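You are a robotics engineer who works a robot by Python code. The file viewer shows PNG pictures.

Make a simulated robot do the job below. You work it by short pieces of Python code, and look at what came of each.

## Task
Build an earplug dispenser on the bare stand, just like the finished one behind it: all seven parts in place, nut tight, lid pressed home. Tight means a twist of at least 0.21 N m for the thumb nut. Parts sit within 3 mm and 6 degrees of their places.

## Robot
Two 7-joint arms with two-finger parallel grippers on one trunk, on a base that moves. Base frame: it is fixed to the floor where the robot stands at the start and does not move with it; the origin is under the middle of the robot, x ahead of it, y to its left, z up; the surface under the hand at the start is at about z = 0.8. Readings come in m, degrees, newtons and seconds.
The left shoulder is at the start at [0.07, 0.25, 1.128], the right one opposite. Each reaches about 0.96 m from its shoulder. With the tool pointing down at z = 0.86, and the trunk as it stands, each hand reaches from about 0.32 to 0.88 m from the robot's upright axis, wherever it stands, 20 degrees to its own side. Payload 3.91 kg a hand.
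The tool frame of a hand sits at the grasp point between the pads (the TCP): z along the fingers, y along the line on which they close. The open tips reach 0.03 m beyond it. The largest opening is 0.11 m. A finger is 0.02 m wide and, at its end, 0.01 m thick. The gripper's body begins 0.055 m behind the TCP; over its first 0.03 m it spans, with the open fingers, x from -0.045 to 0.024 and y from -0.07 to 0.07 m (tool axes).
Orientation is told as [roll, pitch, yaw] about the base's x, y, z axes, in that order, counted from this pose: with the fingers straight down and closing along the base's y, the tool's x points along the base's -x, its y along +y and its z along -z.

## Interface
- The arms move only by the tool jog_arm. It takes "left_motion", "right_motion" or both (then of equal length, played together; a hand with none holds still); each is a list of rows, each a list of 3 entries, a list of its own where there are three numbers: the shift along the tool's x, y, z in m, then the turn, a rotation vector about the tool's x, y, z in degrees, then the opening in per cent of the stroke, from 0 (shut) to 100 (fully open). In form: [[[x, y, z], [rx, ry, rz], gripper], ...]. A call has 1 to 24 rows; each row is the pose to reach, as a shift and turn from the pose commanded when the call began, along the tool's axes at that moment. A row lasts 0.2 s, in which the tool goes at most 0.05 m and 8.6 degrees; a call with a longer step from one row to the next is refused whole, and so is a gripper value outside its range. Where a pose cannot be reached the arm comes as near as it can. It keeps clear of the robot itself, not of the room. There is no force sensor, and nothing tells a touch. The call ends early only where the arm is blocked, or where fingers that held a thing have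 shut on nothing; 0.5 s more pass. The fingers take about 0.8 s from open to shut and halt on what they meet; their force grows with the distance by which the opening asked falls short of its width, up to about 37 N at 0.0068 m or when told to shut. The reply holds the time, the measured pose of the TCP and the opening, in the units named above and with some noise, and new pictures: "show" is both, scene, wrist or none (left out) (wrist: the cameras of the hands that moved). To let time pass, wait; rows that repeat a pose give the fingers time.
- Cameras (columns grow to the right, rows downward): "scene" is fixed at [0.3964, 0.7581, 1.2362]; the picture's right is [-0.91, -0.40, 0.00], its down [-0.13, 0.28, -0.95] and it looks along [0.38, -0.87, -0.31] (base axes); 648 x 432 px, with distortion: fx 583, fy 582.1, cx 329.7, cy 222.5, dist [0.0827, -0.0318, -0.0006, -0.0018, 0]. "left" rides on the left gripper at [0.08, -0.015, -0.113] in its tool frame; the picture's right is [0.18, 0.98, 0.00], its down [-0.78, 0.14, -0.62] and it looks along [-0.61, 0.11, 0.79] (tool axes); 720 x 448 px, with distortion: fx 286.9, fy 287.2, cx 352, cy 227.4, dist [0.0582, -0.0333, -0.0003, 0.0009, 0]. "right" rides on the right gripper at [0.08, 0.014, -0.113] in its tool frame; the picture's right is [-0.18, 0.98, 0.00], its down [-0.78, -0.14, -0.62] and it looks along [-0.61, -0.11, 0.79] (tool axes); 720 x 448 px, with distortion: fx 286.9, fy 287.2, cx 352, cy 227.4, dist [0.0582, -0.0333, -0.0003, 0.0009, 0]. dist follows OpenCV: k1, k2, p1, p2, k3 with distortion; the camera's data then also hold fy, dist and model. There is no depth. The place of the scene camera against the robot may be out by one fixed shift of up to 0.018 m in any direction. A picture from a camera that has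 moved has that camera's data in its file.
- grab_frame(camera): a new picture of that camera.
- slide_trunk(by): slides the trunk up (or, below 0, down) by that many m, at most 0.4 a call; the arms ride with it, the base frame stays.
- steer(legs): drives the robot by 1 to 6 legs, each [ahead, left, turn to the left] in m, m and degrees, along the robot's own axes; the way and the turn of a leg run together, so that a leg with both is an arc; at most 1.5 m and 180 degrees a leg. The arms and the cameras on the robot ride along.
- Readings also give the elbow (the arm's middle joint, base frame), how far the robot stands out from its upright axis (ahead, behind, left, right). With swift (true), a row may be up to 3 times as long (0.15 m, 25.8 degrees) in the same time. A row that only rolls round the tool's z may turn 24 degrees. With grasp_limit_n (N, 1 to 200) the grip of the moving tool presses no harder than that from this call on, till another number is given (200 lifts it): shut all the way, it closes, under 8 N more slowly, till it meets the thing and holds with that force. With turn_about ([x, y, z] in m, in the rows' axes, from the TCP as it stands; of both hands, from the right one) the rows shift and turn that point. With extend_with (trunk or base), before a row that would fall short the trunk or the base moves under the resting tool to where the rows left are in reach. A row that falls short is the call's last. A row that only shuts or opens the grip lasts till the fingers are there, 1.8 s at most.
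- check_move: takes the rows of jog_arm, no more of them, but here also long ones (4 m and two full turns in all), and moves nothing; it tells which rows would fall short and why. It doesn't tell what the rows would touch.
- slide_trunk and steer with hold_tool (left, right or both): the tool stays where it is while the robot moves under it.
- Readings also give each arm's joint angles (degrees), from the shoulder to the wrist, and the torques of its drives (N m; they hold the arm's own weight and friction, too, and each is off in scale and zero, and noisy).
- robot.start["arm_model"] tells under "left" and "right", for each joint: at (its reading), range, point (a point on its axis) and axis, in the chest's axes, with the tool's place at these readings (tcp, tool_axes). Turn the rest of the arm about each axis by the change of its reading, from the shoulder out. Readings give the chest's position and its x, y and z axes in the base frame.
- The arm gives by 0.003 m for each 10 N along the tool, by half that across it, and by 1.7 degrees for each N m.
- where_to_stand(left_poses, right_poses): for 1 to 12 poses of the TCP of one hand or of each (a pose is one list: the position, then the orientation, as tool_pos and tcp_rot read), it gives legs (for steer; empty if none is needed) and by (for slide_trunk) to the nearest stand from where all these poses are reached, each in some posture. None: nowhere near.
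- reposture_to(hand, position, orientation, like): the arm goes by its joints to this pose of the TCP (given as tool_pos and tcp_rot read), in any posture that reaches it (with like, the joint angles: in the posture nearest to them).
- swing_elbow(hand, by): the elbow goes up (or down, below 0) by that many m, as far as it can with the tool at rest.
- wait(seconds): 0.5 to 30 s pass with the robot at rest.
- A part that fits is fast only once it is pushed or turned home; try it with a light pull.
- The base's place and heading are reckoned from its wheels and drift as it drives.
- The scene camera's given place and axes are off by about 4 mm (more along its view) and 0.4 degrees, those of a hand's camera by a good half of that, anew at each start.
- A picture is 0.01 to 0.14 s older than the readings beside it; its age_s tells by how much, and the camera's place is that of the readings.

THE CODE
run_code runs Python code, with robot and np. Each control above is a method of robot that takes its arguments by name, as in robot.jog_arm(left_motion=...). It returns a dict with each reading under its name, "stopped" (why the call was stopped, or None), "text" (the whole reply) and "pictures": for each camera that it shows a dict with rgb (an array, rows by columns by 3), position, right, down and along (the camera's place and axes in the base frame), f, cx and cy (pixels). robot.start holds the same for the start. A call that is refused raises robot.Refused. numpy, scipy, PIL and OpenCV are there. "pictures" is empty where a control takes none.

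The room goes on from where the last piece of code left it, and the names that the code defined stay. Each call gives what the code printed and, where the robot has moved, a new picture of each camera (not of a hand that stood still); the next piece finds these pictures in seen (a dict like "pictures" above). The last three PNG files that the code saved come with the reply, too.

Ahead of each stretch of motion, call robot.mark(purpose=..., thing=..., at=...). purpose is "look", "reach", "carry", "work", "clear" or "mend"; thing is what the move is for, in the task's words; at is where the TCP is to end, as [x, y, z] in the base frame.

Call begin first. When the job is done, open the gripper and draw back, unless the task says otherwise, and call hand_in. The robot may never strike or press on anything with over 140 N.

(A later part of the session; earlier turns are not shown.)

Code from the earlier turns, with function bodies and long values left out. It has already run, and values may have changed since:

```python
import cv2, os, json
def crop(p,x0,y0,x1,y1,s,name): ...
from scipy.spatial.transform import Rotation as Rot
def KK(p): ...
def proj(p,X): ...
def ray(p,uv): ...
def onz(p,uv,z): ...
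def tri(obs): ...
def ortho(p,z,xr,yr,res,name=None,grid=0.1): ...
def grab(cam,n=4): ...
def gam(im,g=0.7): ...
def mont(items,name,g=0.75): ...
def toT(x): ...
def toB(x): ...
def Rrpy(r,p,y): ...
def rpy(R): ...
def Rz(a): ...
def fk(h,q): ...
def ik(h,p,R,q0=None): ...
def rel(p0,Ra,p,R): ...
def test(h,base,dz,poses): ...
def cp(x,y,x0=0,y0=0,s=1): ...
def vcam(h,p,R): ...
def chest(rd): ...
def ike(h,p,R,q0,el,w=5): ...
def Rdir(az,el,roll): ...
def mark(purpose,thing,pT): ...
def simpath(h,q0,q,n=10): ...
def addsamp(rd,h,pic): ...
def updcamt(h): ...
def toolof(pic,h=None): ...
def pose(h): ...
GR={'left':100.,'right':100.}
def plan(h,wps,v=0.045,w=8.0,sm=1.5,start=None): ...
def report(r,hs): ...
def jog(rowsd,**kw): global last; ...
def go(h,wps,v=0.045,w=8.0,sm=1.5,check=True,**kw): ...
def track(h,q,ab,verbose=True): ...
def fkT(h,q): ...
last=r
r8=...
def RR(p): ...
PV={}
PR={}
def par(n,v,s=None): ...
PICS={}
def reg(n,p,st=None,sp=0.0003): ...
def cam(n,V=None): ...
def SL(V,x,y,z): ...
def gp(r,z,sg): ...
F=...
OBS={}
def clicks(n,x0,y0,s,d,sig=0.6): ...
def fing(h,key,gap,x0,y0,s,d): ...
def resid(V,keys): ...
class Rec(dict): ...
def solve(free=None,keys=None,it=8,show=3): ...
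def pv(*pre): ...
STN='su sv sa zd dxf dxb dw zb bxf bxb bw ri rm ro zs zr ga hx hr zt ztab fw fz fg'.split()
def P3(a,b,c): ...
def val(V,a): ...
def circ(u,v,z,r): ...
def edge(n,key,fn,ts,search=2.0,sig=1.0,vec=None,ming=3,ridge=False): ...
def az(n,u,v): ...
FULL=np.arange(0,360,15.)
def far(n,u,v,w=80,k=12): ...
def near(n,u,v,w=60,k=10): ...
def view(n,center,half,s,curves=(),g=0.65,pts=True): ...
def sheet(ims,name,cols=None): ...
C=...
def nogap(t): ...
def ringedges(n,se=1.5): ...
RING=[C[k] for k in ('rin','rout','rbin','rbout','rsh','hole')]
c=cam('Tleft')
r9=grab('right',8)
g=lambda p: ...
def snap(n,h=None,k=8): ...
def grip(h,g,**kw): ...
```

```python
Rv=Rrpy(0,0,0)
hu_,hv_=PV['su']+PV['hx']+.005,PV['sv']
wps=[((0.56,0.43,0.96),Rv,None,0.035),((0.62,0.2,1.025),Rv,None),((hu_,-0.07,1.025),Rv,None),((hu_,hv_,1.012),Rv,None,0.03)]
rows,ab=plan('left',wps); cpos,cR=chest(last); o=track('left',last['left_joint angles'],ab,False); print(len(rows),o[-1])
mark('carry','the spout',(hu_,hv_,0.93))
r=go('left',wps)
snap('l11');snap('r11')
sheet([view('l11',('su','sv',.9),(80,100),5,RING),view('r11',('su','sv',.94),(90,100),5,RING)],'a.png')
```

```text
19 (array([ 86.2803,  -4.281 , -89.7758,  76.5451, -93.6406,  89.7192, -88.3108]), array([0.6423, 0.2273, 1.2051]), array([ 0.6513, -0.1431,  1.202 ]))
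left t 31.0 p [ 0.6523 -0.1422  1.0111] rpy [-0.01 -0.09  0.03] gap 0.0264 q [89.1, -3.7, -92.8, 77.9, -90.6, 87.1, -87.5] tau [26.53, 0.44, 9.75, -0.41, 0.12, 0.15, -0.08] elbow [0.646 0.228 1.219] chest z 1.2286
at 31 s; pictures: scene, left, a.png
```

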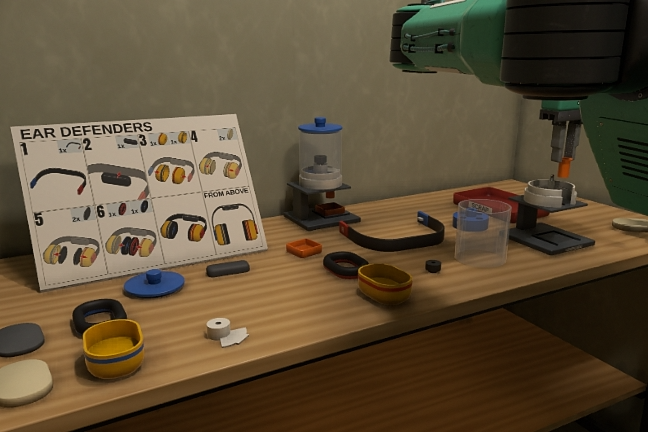

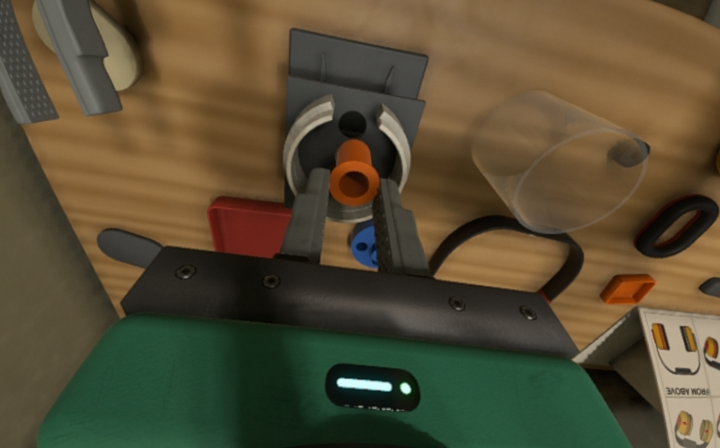

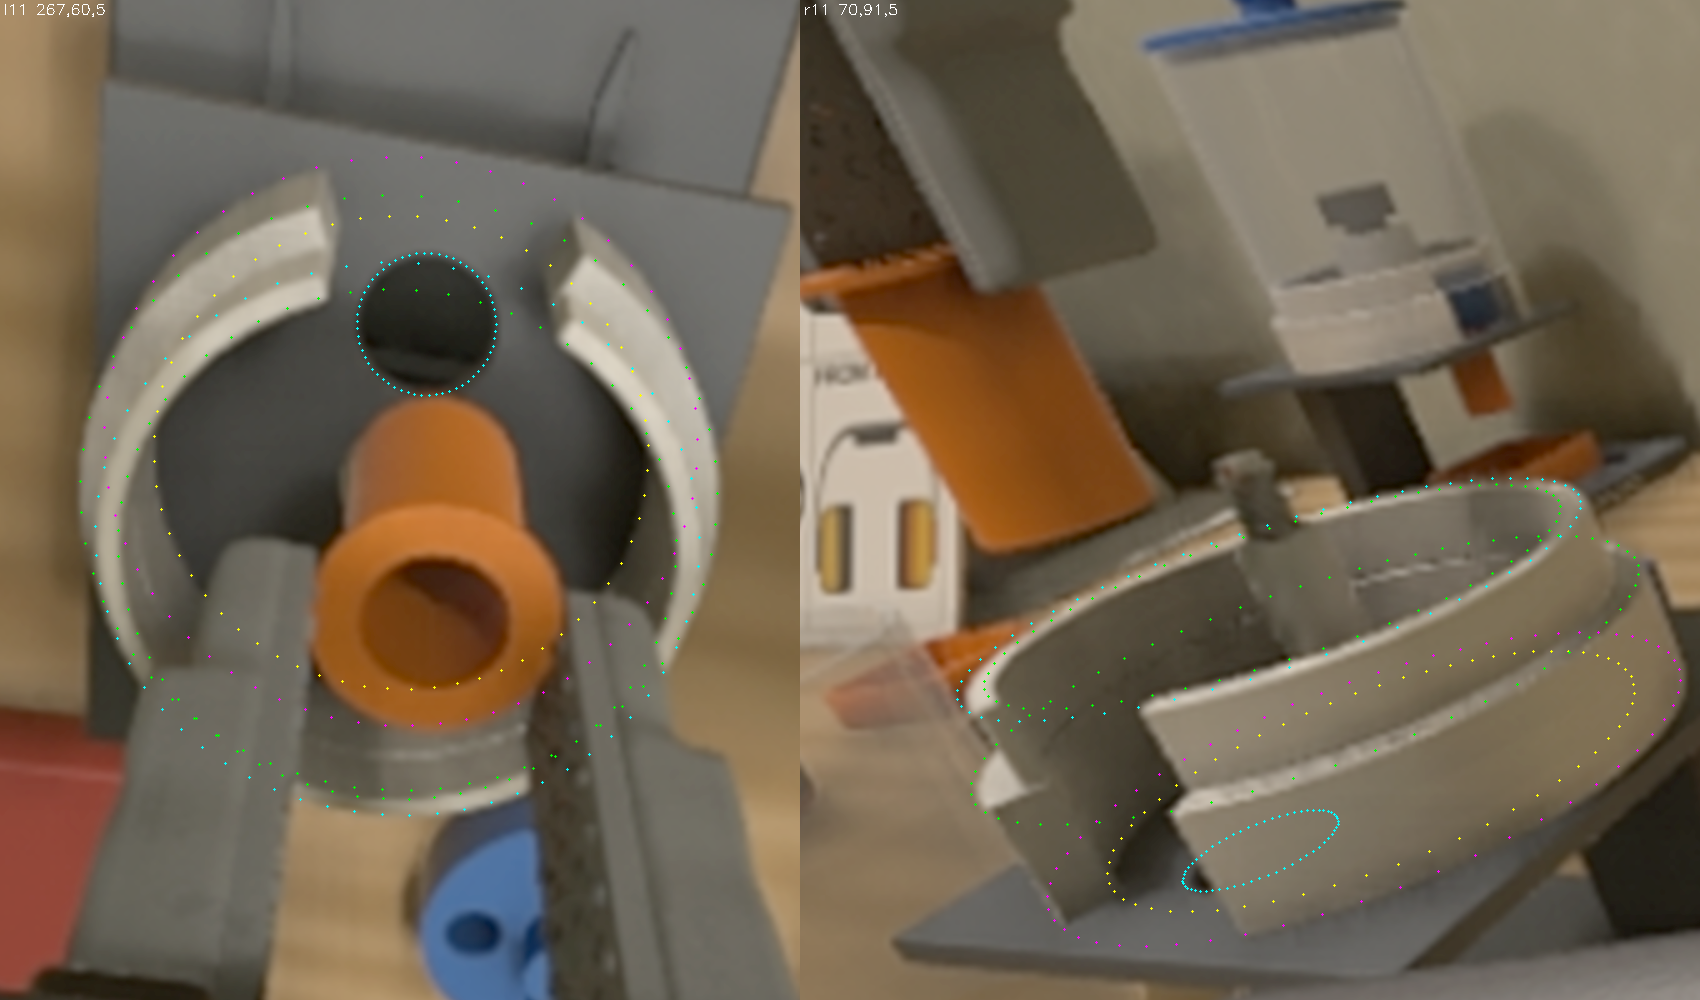

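```python
class Body:
    def __init__(s,pre,p,tilt=0.03):
        s.pre=pre
        for k,v in zip('uvz',p): par(pre+k,v,0.01)
        par(pre+'a',0,tilt); par(pre+'b',0,tilt)
    def names(s): return [s.pre+k for k in 'uvzab']
    def pt(s,V,x,y,z):
        x,y,z=np.broadcast_arrays(x,y,z); p=s.pre; a,b=V[p+'a'],V[p+'b']
        return np.stack([V[p+'u']+x+a*z,V[p+'v']+y+b*z,V[p+'z']+z-a*x-b*y],-1)
    def circ(s,z,r): return lambda V,t:s.pt(V,val(V,r)*np.cos(np.radians(t)),val(V,r)*np.sin(np.radians(t)),val(V,z))
    def az(s,n): return az(n,s.pre+'u',s.pre+'v')
    def sil(s,n,r,sg,z0,z1):
        c=cam(n)['position']; D=np.hypot(c[0]-PV[s.pre+'u'],c[1]-PV[s.pre+'v']); a=np.radians(s.az(n))+sg*np.arccos(val(PV,r)/D)
        return lambda V,t:s.pt(V,val(V,r)*np.cos(a),val(V,r)*np.sin(a),z0+(z1-z0)*t/360)
def robs(n,se=1.5,skip=None):
    a=az(n,'su','sv')
    edge(n,'rin',C['rin'],nogap(a+np.linspace(-25,150,18)),se); edge(n,'rbout',C['rbout'],nogap(near(n,'su','sv',70,14)),se,ming=1.5); edge(n,'rsh',C['rsh'],nogap(near(n,'su','sv',50,14)),se)
    edge(n,'rin2',C['rin'],np.linspace(100,152,7),se)
    edge(n,'deckF',lambda V,t:SL(V,V['dxf'],V['dw']*t,V['zd']-V['dth']),np.linspace(-.2,.9,6),se,vec=(1,0,-1)) 
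par('dth',.003); par('pL',.0365); par('pft',.002)
B=Body('A11',(0.647,-0.142,0.9855))
LS=np.linspace(0,360,8)
for se in (4,2,1.5):
    n='l11'; T=np.r_[np.arange(50,155,10),np.arange(206,310,10)]
    edge(n,'rin',C['rin'],T,1.5,vec=(1,1,1)); edge(n,'hole',C['hole'],np.arange(30,331,15),1.5,vec=(1,1,1)); edge(n,'rbout',C['rbout'],np.r_[125:156:6,206:236:6],1.5,vec=(-1,-1,0))
    edge(n,'Ap',B.circ(0,'pr'),np.r_[-60:61:15,130:231:15],se); edge(n,'Ai',B.circ(0,'pri'),FULL,se,vec=(1,0,0)); edge(n,'Ab',B.circ(lambda V:-V['pL'],'prb'),B.az(n)+np.linspace(-70,70,12),se,vec=(-1,0,0))
    for m in ('l11','r11'):
        for sg in (1,-1): edge(m,f'As{sg}',B.sil(m,'prb',sg,-.034,-.02 if m[0]=='l' else -.008),LS,se,vec=np.array([1,-1,-1])*sg*0+0 if False else None)
    n='r11'; robs(n); edge(n,'Ab',B.circ(lambda V:-V['pL'],'prb'),B.az(n)+np.linspace(-60,60,8),se); edge(n,'Ap',B.circ(0,'pr'),np.linspace(60,120,6),se)
    solve(it=3)
pv('A11*','prb','pL','l11*','r11*','r8*'); pv(*STN); pv('left*')
cs=[B.circ(0,'pr'),B.circ(0,'pri'),B.circ(-PV['pL'],'prb')]
sheet([view('l11',('su','sv',.9),(80,80),5,cs+[C['hole']]),view('r11',('su','sv',.94),(100,80),5,cs)],'a.png')
```

```text
rms px 0.37 [(1.41, ('l8', 'nut')), (1.24, ('r11', 'rin2')), (1.19, ('r1', 'dFL'))]
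rms px 0.33 [(1.42, ('l8', 'nut')), (1.19, ('r1', 'dFL')), (1.11, ('r0', 'dBL'))]
rms px 0.32 [(1.42, ('l8', 'nut')), (1.19, ('r1', 'dFL')), (1.11, ('r0', 'dBL'))]
r8_0=0.2(0.4)  r8_1=-0.0(0.5)  r8_2=-0.3(0.4)  prb=10.8(0.1)  l11_0=-0.0(0.4)  l11_1=-0.3(0.3)  l11_2=-0.3(0.5)  r11_0=-0.5(0.4)  r11_1=0.2(0.5)  r11_2=0.3(0.4)  pL=38.0(0.4)  A11u=646.5(0.5)  A11v=-142.5(0.4)  A11z=986.2(0.5)  A11a=-1.1(8.2)  A11b=4.3(6.5)
su=672.9(0.5)  sv=-143.2(0.3)  sa=7.6(1.8)  zd=890.3(0.5)  dxf=-52.7(0.2)  dxb=63.2(0.3)  dw=52.5(0.2)  zb=811.5(0.8)  bxf=-73.3(0.3)  bxb=68.7(0.6)  bw=63.8(0.2)  ri=42.4(0.1)  rm=45.9(0.2)  ro=50.7(0.1)  zs=911.6(0.5)  zr=925.8(0.5)  ga=387.7(2.9)  hx=-26.3(0.2)  hr=11.3(0.1)  zt=946.4(0.6)  ztab=801.9(0.9)  fw=9.6(0.1)  fz=29.6(0.3)  fg=0.8(0.2)
leftp0=0.5(0.2)  leftr0=-4.6(1.4)  leftp1=-0.7(0.3)  leftr1=2.2(1.2)  leftp2=-1.6(0.6)  leftr2=-0.9(0.9)
at 31 s; pictures: a.png
```

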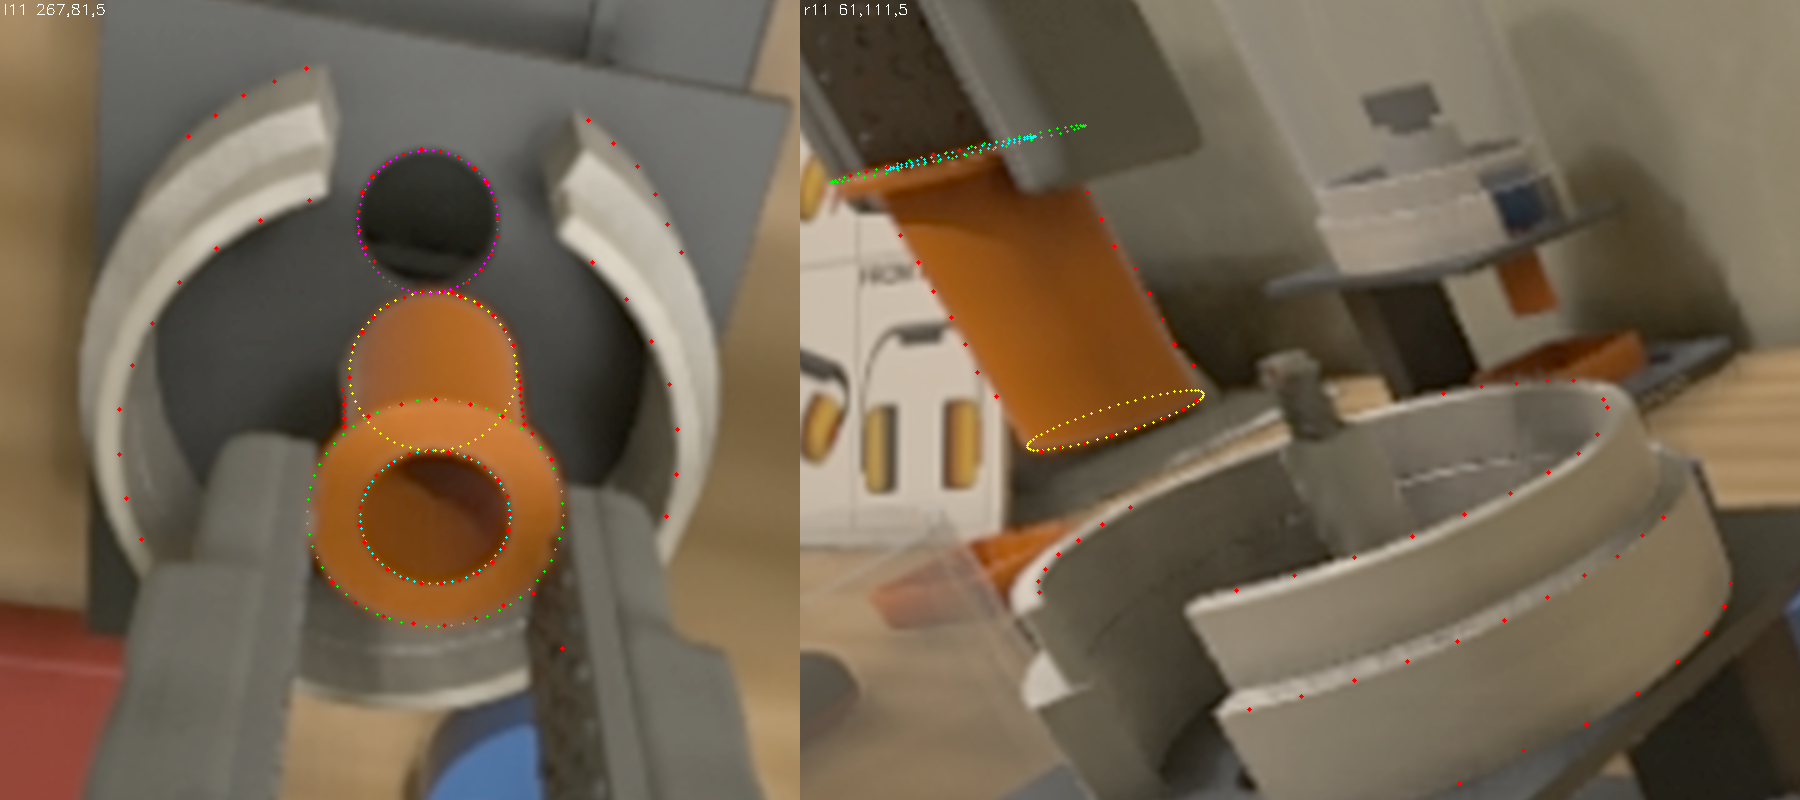

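```python
p,R=pose('left')
r=go('left',[(p+[0.0001,-0.0007,-0.055],Rv,None)],v=0.018)
snap('l12');snap('r12')
p2,_=pose('left')
B=Body('A12',np.array([PV['A11'+k] for k in 'uvz'])+p2-p)
def fitspout(B,l,rr,z0=-.034,z1=-.02):
    for se in (2.5,1.5):
        n=l; T=np.r_[np.arange(110,155,5),np.arange(206,250,5)]
        edge(n,'rin',C['rin'],T,se,vec=(1,1,1)); edge(n,'rbout',C['rbout'],np.r_[115:156:5,206:246:5],se,vec=(-1,-1,0)); edge(n,'rsh',C['rsh'],np.r_[115:156:5,206:246:5],se)
        edge(n,'Ap',B.circ(0,'pr'),np.r_[-60:61:15,130:231:15],se); edge(n,'Ai',B.circ(0,'pri'),FULL,se,vec=(1,0,0))
        if z0<-.03: edge(n,'Ab',B.circ(lambda V:-V['pL'],'prb'),B.az(n)+np.linspace(-70,70,12),se,vec=(-1,0,0))
        for sg in (1,-1): edge(n,f'As{sg}',B.sil(n,'prb',sg,z0,z1),LS,se)
        n=rr; edge(n,'rin',C['rin'],np.linspace(215,380,18),1.5); edge(n,'rbout',C['rbout'],nogap(near(n,'su','sv',70,14)),1.5,ming=1.5); edge(n,'rsh',C['rsh'],nogap(near(n,'su','sv',50,14)),1.5)
        edge(n,'As',B.sil(n,'prb',-1,z0,-.008),LS,se)
        solve(it=3,free=B.names()+[f'{m}_{i}' for m in (l,rr) for i in range(3)])
    solve(it=2); pv(B.pre+'*',l+'*',rr+'*','su','sv','zd','hx')
    bot=B.pt(PV,0,0,-PV['pL']); print('bottom-hole',(bot-F['hole'](PV))*1e3)
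    cs=[B.circ(0,'pr'),B.circ(0,'pri'),B.circ(-PV['pL'],'prb'),C['hole']]
    sheet([view(l,(.65,'sv',.9),(70,70),6,cs),view(rr,(.65,'sv',.915),(70,70),6,cs)],'a.png'); return F['hole'](PV)-bot
d=fitspout(B,'l12','r12')
```

```text
left t 32.2 p [ 0.6538 -0.1431  0.9567] rpy [ 0.13 -0.2   0.03] gap 0.0264 q [85.0, -4.3, -96.1, 76.4, -93.8, 83.3, -87.9] tau [26.18, 0.59, 8.78, 0.51, -0.19, 0.06, -0.19] elbow [0.642 0.228 1.192] chest z 1.2286
rms px 0.43 [(0.99, ('l12', 'rsh')), (0.7, ('l12', 'As1')), (0.46, ('l12', 'Ap'))]
rms px 0.27 [(0.38, ('r12', 'rbout')), (0.34, ('r12', 'rsh')), (0.33, ('r12', 'rin'))]
rms px 0.31 [(1.47, ('l8', 'nut')), (1.18, ('r1', 'dFL')), (1.11, ('r0', 'dBL'))]
su=673.2(0.4)  sv=-143.1(0.3)  zd=890.2(0.4)  hx=-26.3(0.2)  l12_0=-0.4(0.3)  l12_1=-0.6(0.3)  l12_2=-0.4(0.5)  r12_0=-0.2(0.4)  r12_1=0.3(0.5)  r12_2=0.3(0.4)  A12u=647.5(0.6)  A12v=-143.7(0.4)  A12z=931.9(1.0)  A12a=-4.3(8.8)  A12b=-0.8(6.6)
bottom-hole [ 0.7229 -0.4562  3.8167]
at 32 s; pictures: scene, left, a.png
```

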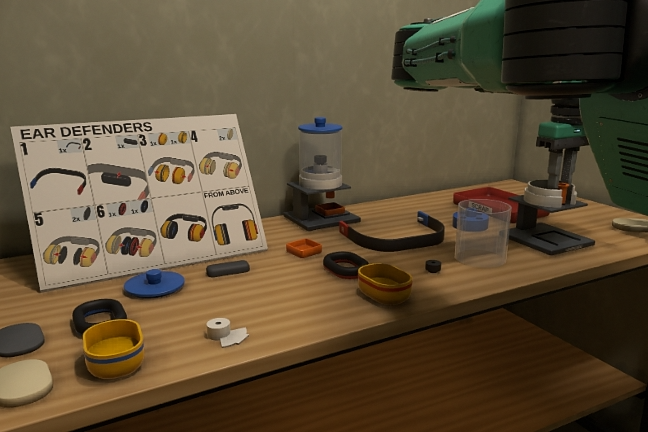

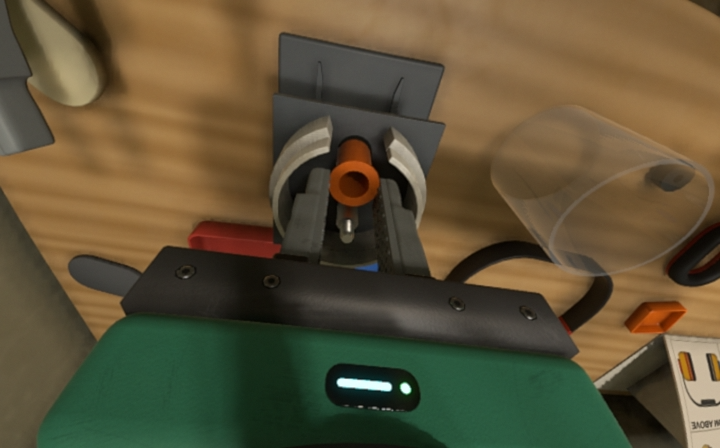

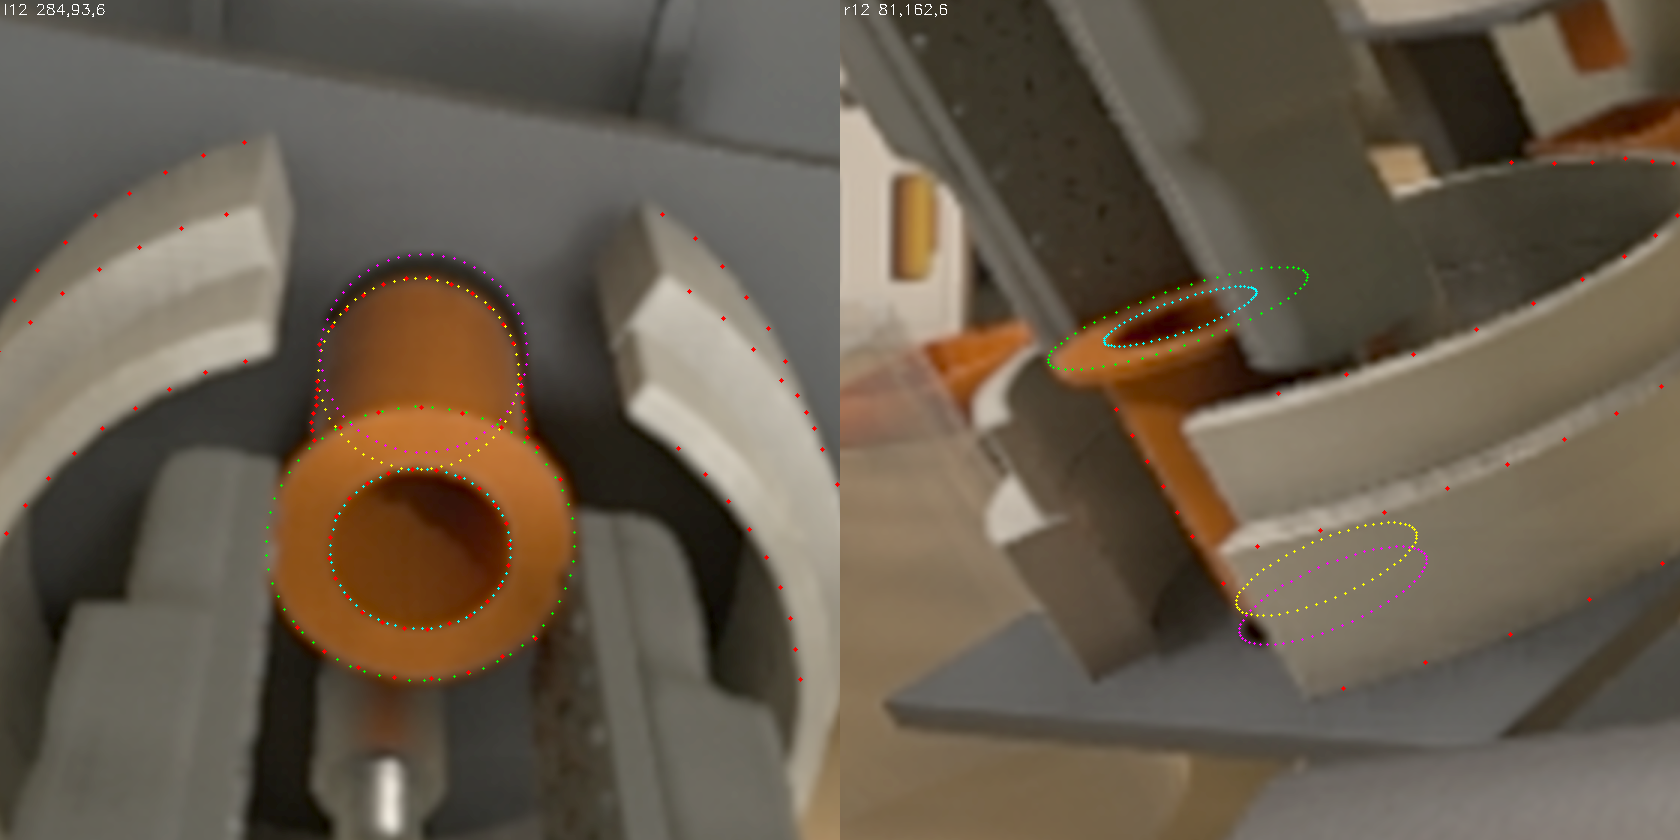

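```python
def nudge(h,ds,g=None,rot=None,**kw):
    p,R=pose(h); rows=[]
    for i,d in enumerate(ds):
        rv=[0,0,0] if rot is None else list(map(float,R.T@np.array(rot[i],float)))
        rows.append([list(map(float,R.T@(np.array(d)*1e-3))),rv,float(GR[h] if g is None else g)])
    r=jog({h:rows},**kw); print('moved mm',(pose(h)[0]-p)*1e3); return r
r=nudge('left',[(-.6,.3,-1),(-.8,.4,-2.5),(-.8,.4,-4.5),(-.8,.4,-6.5),(-.8,.4,-8.5)])
snap('l13');snap('r13')
p3,_=pose('left')
B=Body('A13',np.array([PV['A12'+k] for k in 'uvz'])+p3-p2)
d=fitspout(B,'l13','r13',-.029,-.02)
```

```text
left t 33.5 p [ 0.6515 -0.1422  0.9478] rpy [-0.04 -0.08  0.06] gap 0.0264 q [84.3, -4.3, -96.6, 76.4, -94.3, 82.7, -87.9] tau [26.72, 0.88, 8.8, 0.03, -0.12, 0.08, -0.06] elbow [0.641 0.228 1.187] chest z 1.2286
moved mm [-2.2983  0.907  -8.9127]
rms px 0.38 [(0.72, ('l13', 'rsh')), (0.51, ('r13', 'rsh')), (0.46, ('l13', 'Ap'))]
rms px 0.31 [(0.44, ('l13', 'As1')), (0.43, ('r13', 'rsh')), (0.42, ('l13', 'rsh'))]
rms px 0.31 [(1.47, ('l8', 'nut')), (1.18, ('r1', 'dFL')), (1.11, ('r0', 'dBL'))]
su=673.2(0.4)  sv=-143.0(0.3)  zd=890.1(0.4)  hx=-26.3(0.2)  l13_0=0.5(0.3)  l13_1=-0.8(0.3)  l13_2=-0.3(0.5)  r13_0=-0.2(0.4)  r13_1=0.3(0.5)  r13_2=0.4(0.3)  A13u=646.5(0.6)  A13v=-143.0(0.3)  A13z=922.5(1.0)  A13a=-17.6(15.1)  A13b=-3.6(8.9)
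bottom-hole [ 0.2017  0.2844 -5.6289]
at 34 s; pictures: scene, left, a.png
```

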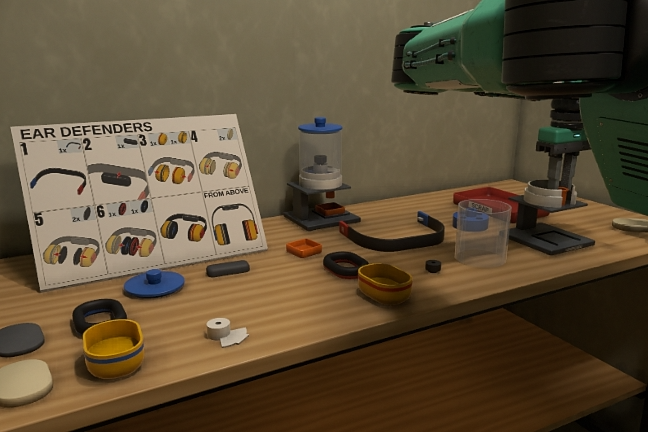

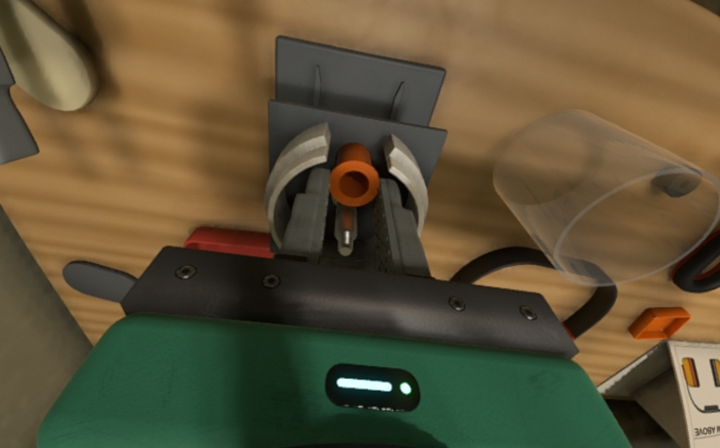

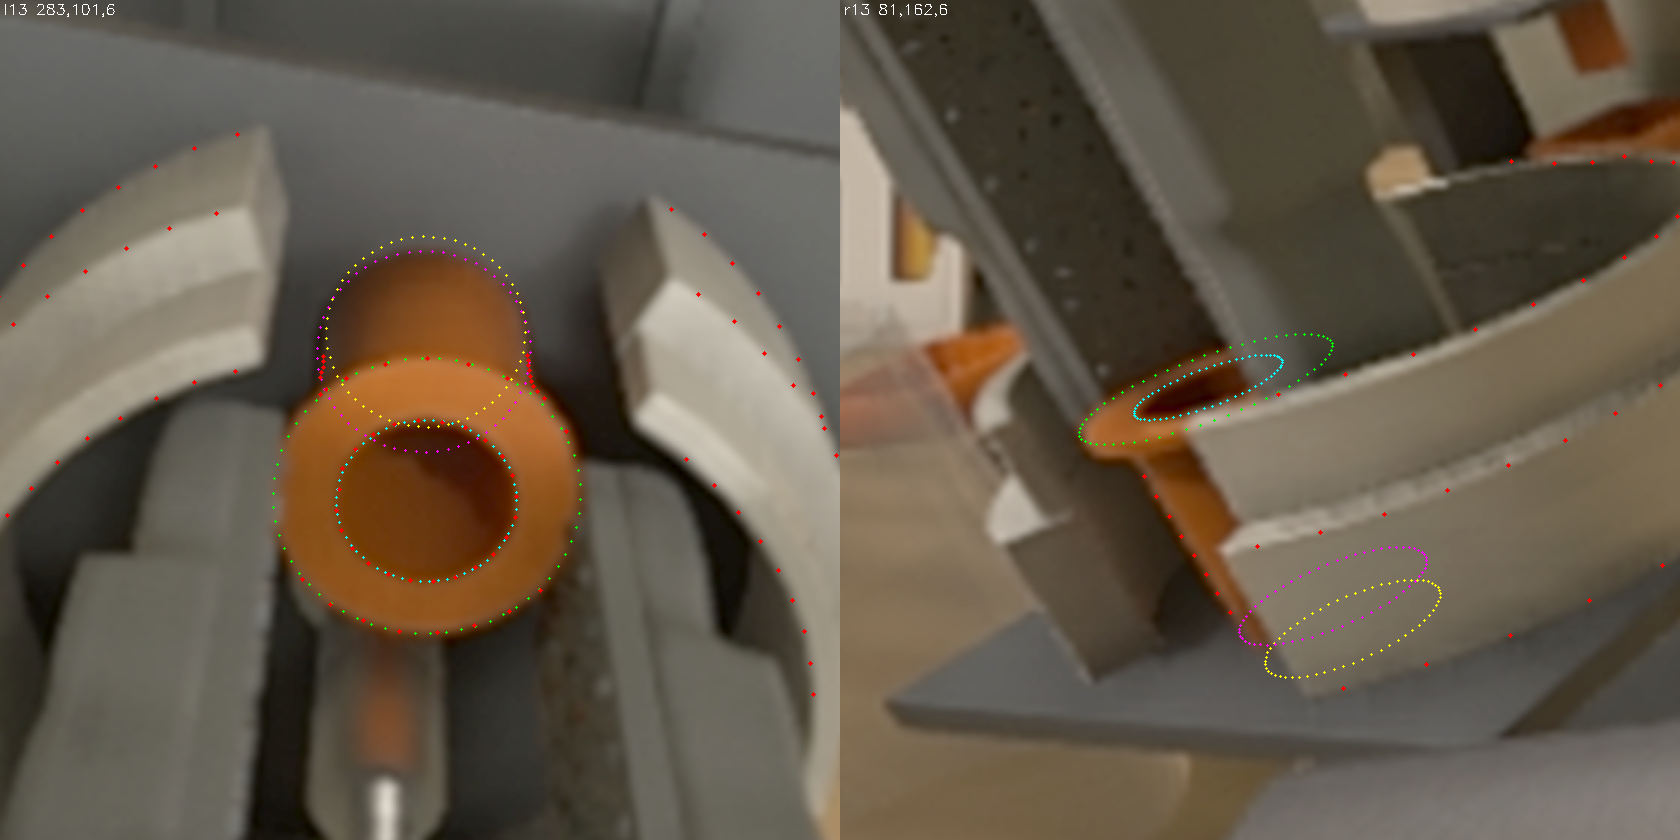

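```python
r=nudge('left',[(.2,0,-4),(.3,0,-10),(.3,0,-16),(.3,0,-19)])
snap('l14')
mark('clear','the spout',(0.652,-0.143,1.0))
r=grip('left',29)
snap('l15');snap('r15')
sheet([view('l14',(.65,'sv',.9),(70,70),4,[C['hole']]),view('l15',(.65,'sv',.9),(70,70),4,[C['hole']]),view('r15',(.65,'sv',.9),(70,70),4,[C['hole']])],'a.png')
```

```text
left t 34.6 p [ 0.6519 -0.1436  0.9287] rpy [ 0.04 -0.02  0.01] gap 0.0263 q [82.9, -4.5, -97.7, 75.5, -95.4, 81.4, -88.3] tau [26.14, -0.59, 8.66, 0.24, -0.12, 0.1, -0.2] elbow [0.637 0.225 1.18 ] chest z 1.2286
moved mm [  0.3438  -1.3313 -19.0687]
left t 35.3 p [ 0.6516 -0.144   0.9286] rpy [0.11 0.03 0.  ] gap 0.0322 q [82.9, -4.6, -97.7, 75.4, -95.3, 81.5, -88.3] tau [26.55, 0.29, 9.4, 0.43, -0.05, 0.16, -0.07] elbow [0.639 0.226 1.178] chest z 1.2286
at 35 s; pictures: scene, left, a.png
```

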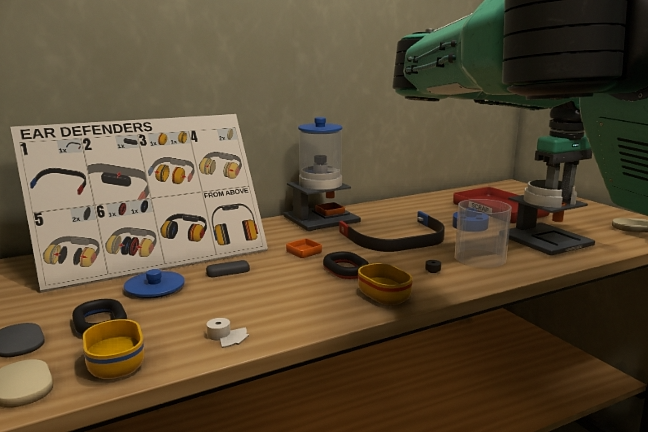

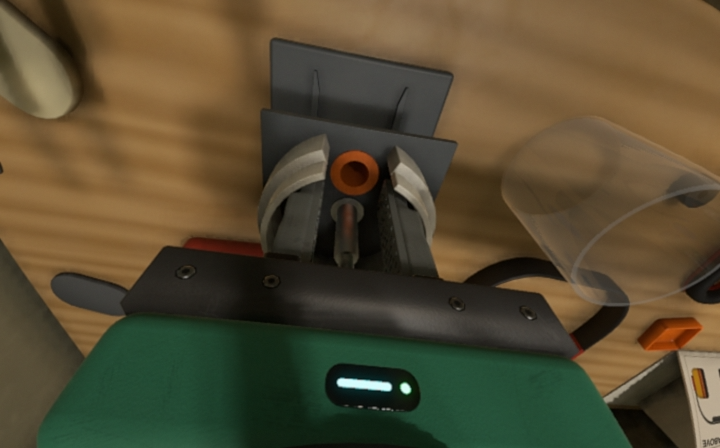

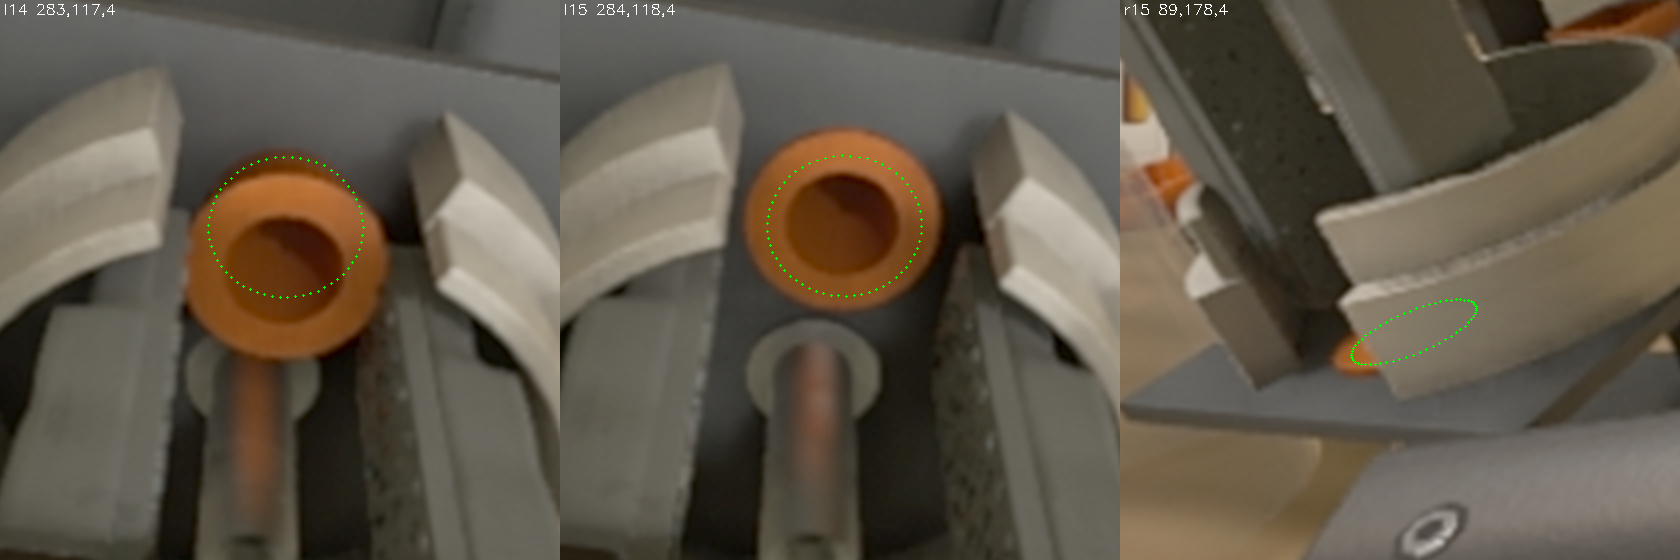

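```python
def addrot(n):
    for i in range(3): par(f'{n}_r{i}',0,0.0013)
for n in PICS:
    if n[0] in 'lr': addrot(n)
def snap(n,k=8):
    q=reg(n,grab({'l':'left','r':'right','s':'scene'}[n[0]],k),None,0.0006)
    if n[0]!='s': addrot(n)
    return q
def cam(n,V=None):
    V=V or PV; q=dict(PICS[n]); h=q['cam']
    pos=q['position']+q['R'].T@np.array([V[f'{h}p{i}'] for i in range(3)])
    rv=np.array([V[f'{h}r{i}'] for i in range(3)])
    if n[0] in 'lr': pos=pos+[V[f'{n}_{i}'] for i in range(3)]; rv=rv+[V[f'{n}_r{i}'] for i in range(3)]
    R=cv2.Rodrigues(rv)[0]@q['R']
    if q['st'] is not None:
        s=q['st']; a=V[f'o{s}a']; Q=np.array([[np.cos(a),-np.sin(a),0],[np.sin(a),np.cos(a),0],[0,0,1]]); pos=Q@pos+[V[f'o{s}x'],V[f'o{s}y'],0]; R=R@Q.T
    q['position']=pos;q['R']=R; return q
def pn(*ns): return [f'{n}_{k}{i}' for n in ns for k in ('','r') for i in range(3)]
def top(n,z,cu,cv_,half,res=0.00025,g=0.65,grid=0.01,curves=(),stretch=False):
    c=cam(n); N=int(2*half/res); xs=cu+half-np.arange(N)*res; ys=cv_+half-np.arange(N)*res
    Y,X=np.meshgrid(ys,xs); uv=proj(c,np.stack([X,Y,np.full_like(X,z)],-1)).astype(np.float32)
    im=cv2.remap(c['rgb'],uv[...,0],uv[...,1],cv2.INTER_LANCZOS4)
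    if stretch: lo,hi=np.percentile(im,[2,99]); im=np.clip((im-lo)/(hi-lo)*255,0,255).astype(np.uint8)
    im=gam(im,g).copy()
    if grid:
        for a in np.arange(-20,21)*grid:
            for b in np.arange(-20,21)*grid:
                if abs(a)<half and abs(b)<half: cv2.circle(im,(int(round((half-b)/res)),int(round((half-a)/res))),2 if a==b==0 else 1,(0,255,0),-1)
    for cu_ in curves:
        Xc=cu_(PV,np.arange(0,360,4.)) if callable(cu_) else np.asarray(cu_); d=Xc-c['position']; Xc=c['position']+d*((z-c['position'][2])/d[:,2])[:,None]
        for a in Xc: cv2.circle(im,(int(round((cv_+half-a[1])/res)),int(round((cu+half-a[0])/res))),1,(0,255,255),-1)
    cv2.putText(im,f'{n} z{z:.3f} c {cu:.4f},{cv_:.4f}',(3,14),0,0.5,(255,255,255),1); return im
X,e=tri([(cam('l7'),(461,138)),(cam('l2'),(302,177.5)),(cam('l11'),(632,291)),(cam('r4'),(432,173.5))]); print(X,e)
sheet([top(n,0.817,X[0],X[1],0.05) for n in ('l7','l2','l11','s3')],'a.png')
sheet([top(n,0.815,PV['su']-.04,PV['sv'],0.065) for n in ('l12','r1','s3')],'b.png')
Xf,e=tri([(cam('s3'),(280+405/10,140+160/10)),(cam('r6'),(297+325/7,132+425/7)),(cam('r11'),(70+(1355-800)/5,91+188/5))]); print(Xf,e)
sheet([top(n,0.919,Xf[0],Xf[1],0.065,grid=0,stretch=True,g=1) for n in ('l7','r6','s3')],'c.png')
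```

```text
[0.8567 0.3459 0.8147] [array([ 0.1, -0.6]), array([-0.5,  0.3]), array([-2.1,  0.8]), array([ 0.8, -1.2])]
[1.0361 0.2121 0.9567] [array([-0.2, -0.2]), array([0.4, 0.9]), array([-0.4, -0.5])]
at 35 s; pictures: a.png, b.png, c.png
```

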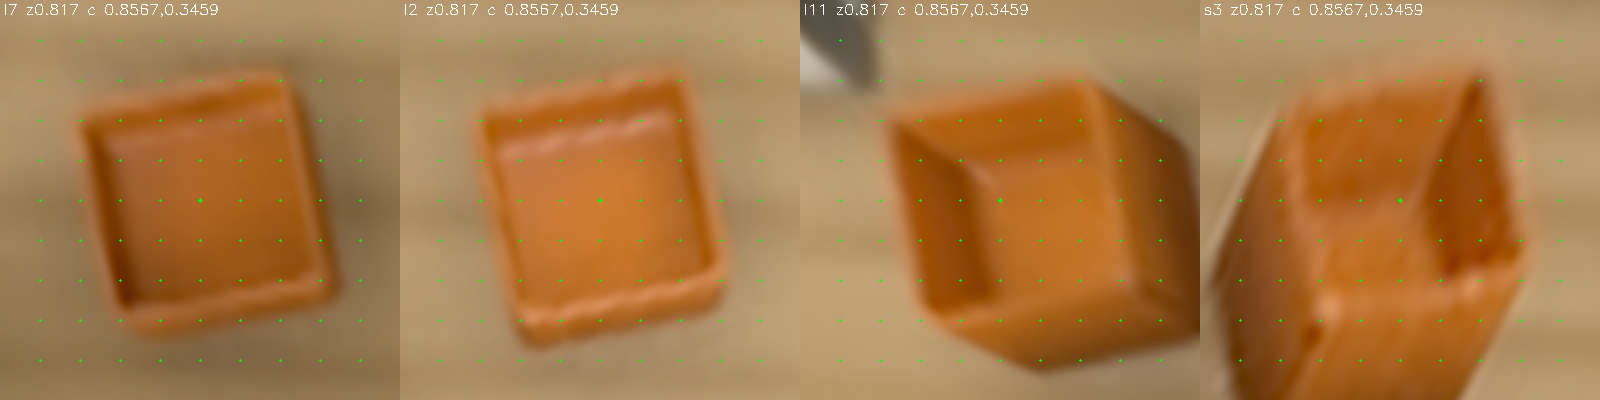

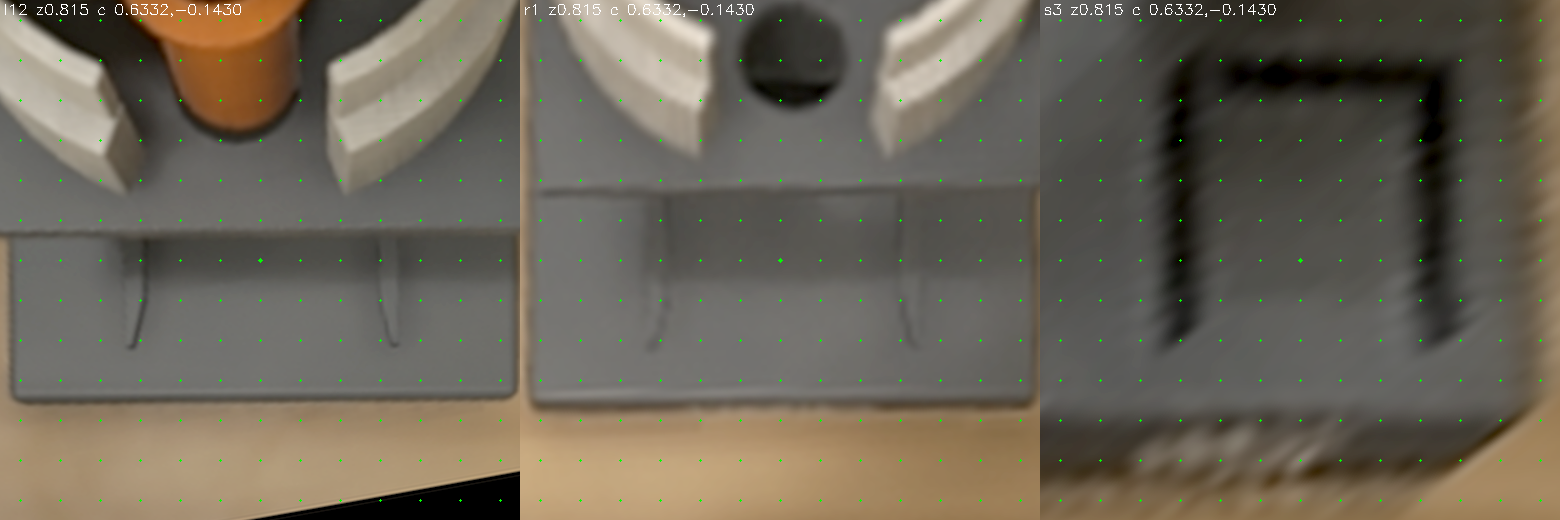

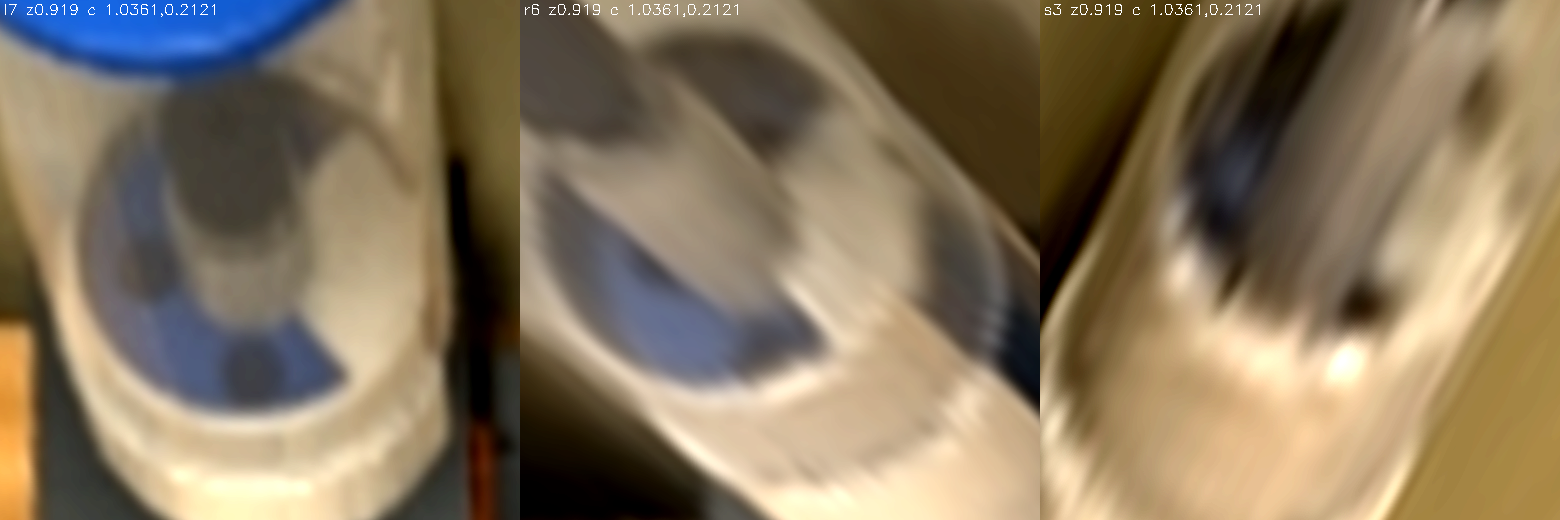

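```python
par('wa',0.0); par('wpr',.026); par('wph',.008)
def pocket(k): return circ(lambda V:V['wu']+V['wpr']*np.cos(V['wa']+k*np.pi/2),lambda V:V['wv']+V['wpr']*np.sin(V['wa']+k*np.pi/2),'wz','wph')
pc=onz(cam('l7'),[cp(x-1024,y,215,95,8) for x,y in ((1250,146),(1395,248),(1322,364),(1180,270))],PV['wz'])-[PV['wu'],PV['wv'],0]
an=np.degrees(np.arctan2(pc[:,1],pc[:,0])); print(an,np.hypot(pc[:,0],pc[:,1])); PV['wa']=np.radians(np.mean((an+45)%90-45))
for n in ('l7','r2','l1','l3','r3'):
    for k in range(4): edge(n,f'pk{k}',pocket(k),FULL[::3],1.5,vec=(0,0,1))
solve(it=3); pv('w*'); print(np.degrees(PV['wa']))
sheet([view(n,('wu','wv','wz'),36,7,[C['wtop'],C['wbot'],C['whub']]+[pocket(k) for k in range(4)]) for n in ('l7','r2','s3')],'a.png')
```

```text
[-174.4438   96.5718    4.7652  -85.5944] [0.0264 0.0261 0.025  0.0264]
rms px 0.30 [(1.33, ('l8', 'nut')), (1.18, ('r1', 'dFL')), (1.08, ('r0', 'dBL'))]
wu=826.9(0.7)  wv=-71.2(0.5)  wz=826.7(0.9)  wr=40.2(0.3)  whz=839.9(2.3)  whr=11.0(0.0)  wa=91.9(7.9)  wpr=25.9(0.2)  wph=7.8(0.1)
5.265124089476965
at 35 s; pictures: a.png
```

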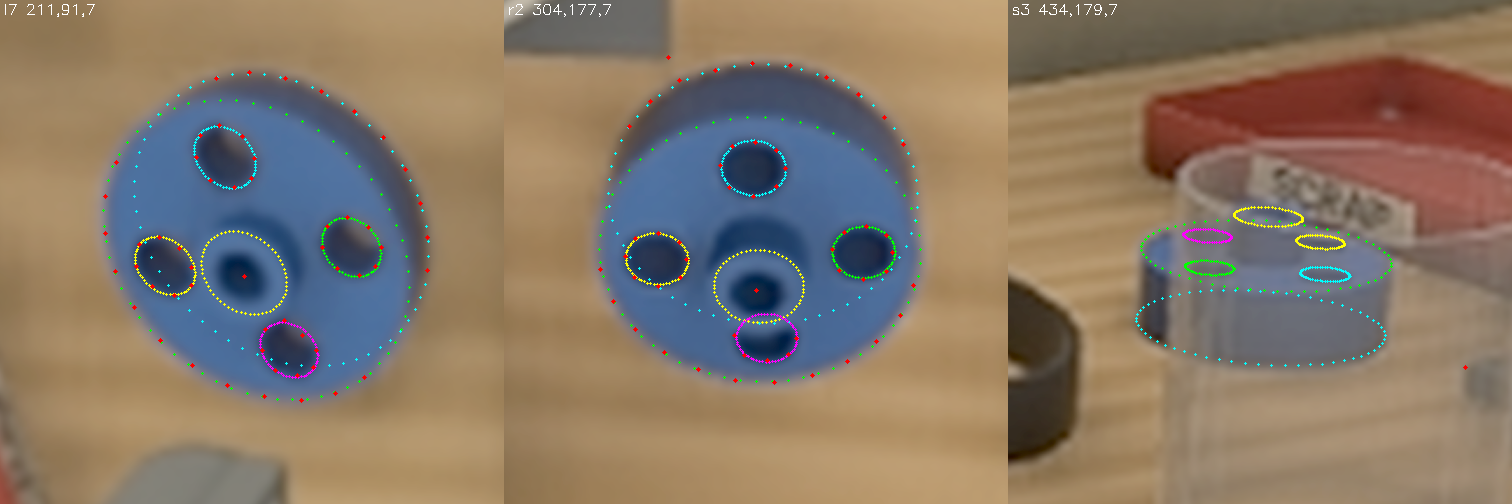

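```python
meas=pose
EST={'left':(np.array([0.6522,-0.1433,0.9287]),Rrpy(0.05,-0.06,0.03)),'right':meas('right')}
def pose(h): return EST[h][0].copy(),EST[h][1].copy()
def jog(rowsd,gain=0.25,**kw):
    global last
    n=max(len(v) for v in rowsd.values())
    r=robot.jog_arm(**{h+'_motion':v+[v[-1]]*(n-len(v)) for h,v in rowsd.items()},**kw); last=r
    report(r,rowsd)
    for h,v in rowsd.items():
        GR[h]=v[-1][2]; p,R=EST[h]; p=p+R@np.array(v[-1][0]); R=R@Rot.from_rotvec(v[-1][1],degrees=True).as_matrix()
        pm,Rm=meas(h); er=Rot.from_matrix(Rm@R.T).as_rotvec(); print('meas-cmd mm',((pm-p)*1e3).round(1),'deg',np.degrees(er).round(2))
        g=1 if (r['stopped'] or 'now the measured' in r['text']) else gain
        EST[h]=(p+g*(pm-p),Rot.from_rotvec(g*er).as_matrix()@R)
    return r
p,R=pose('left'); Rw=Rrpy(0,0,4.8); W=np.array([PV['wu'],PV['wv'],PV['wz']+0.0335])
mark('reach','the wheel',W)
r=go('left',[(p+[0,0,0.05],None,None,0.025),(p+[0.005,0,0.085],None,None,0.035),(W+[-0.01,-0.005,0.12],Rw,38),(W+[0,0,0.04],Rw,38,0.035),(W,Rw,38,0.018)])
snap('l16'); snap('r16')
WC=[C['wtop'],C['wbot'],C['whub']]+[pocket(k) for k in range(4)]
sheet([view('l16',('wu','wv','wz'),90,5,WC),view('r16',('su','sv',.91),(80,70),5,RING)],'a.png')
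```

```text
left t 38.4 p [ 0.8267 -0.071   0.8603] rpy [-0.08  0.29  4.85] gap 0.0401 q [77.4, -2.7, -97.4, 46.9, -94.5, 76.4, -113.4] tau [30.79, 0.78, 6.04, 0.02, 0.02, 0.13, -0.09] elbow [0.639 0.237 1.14 ] chest z 1.2286
meas-cmd mm [-0.3  0.2  0.1] deg [-0.1   0.28  0.05]
at 38 s; pictures: scene, left, a.png
```

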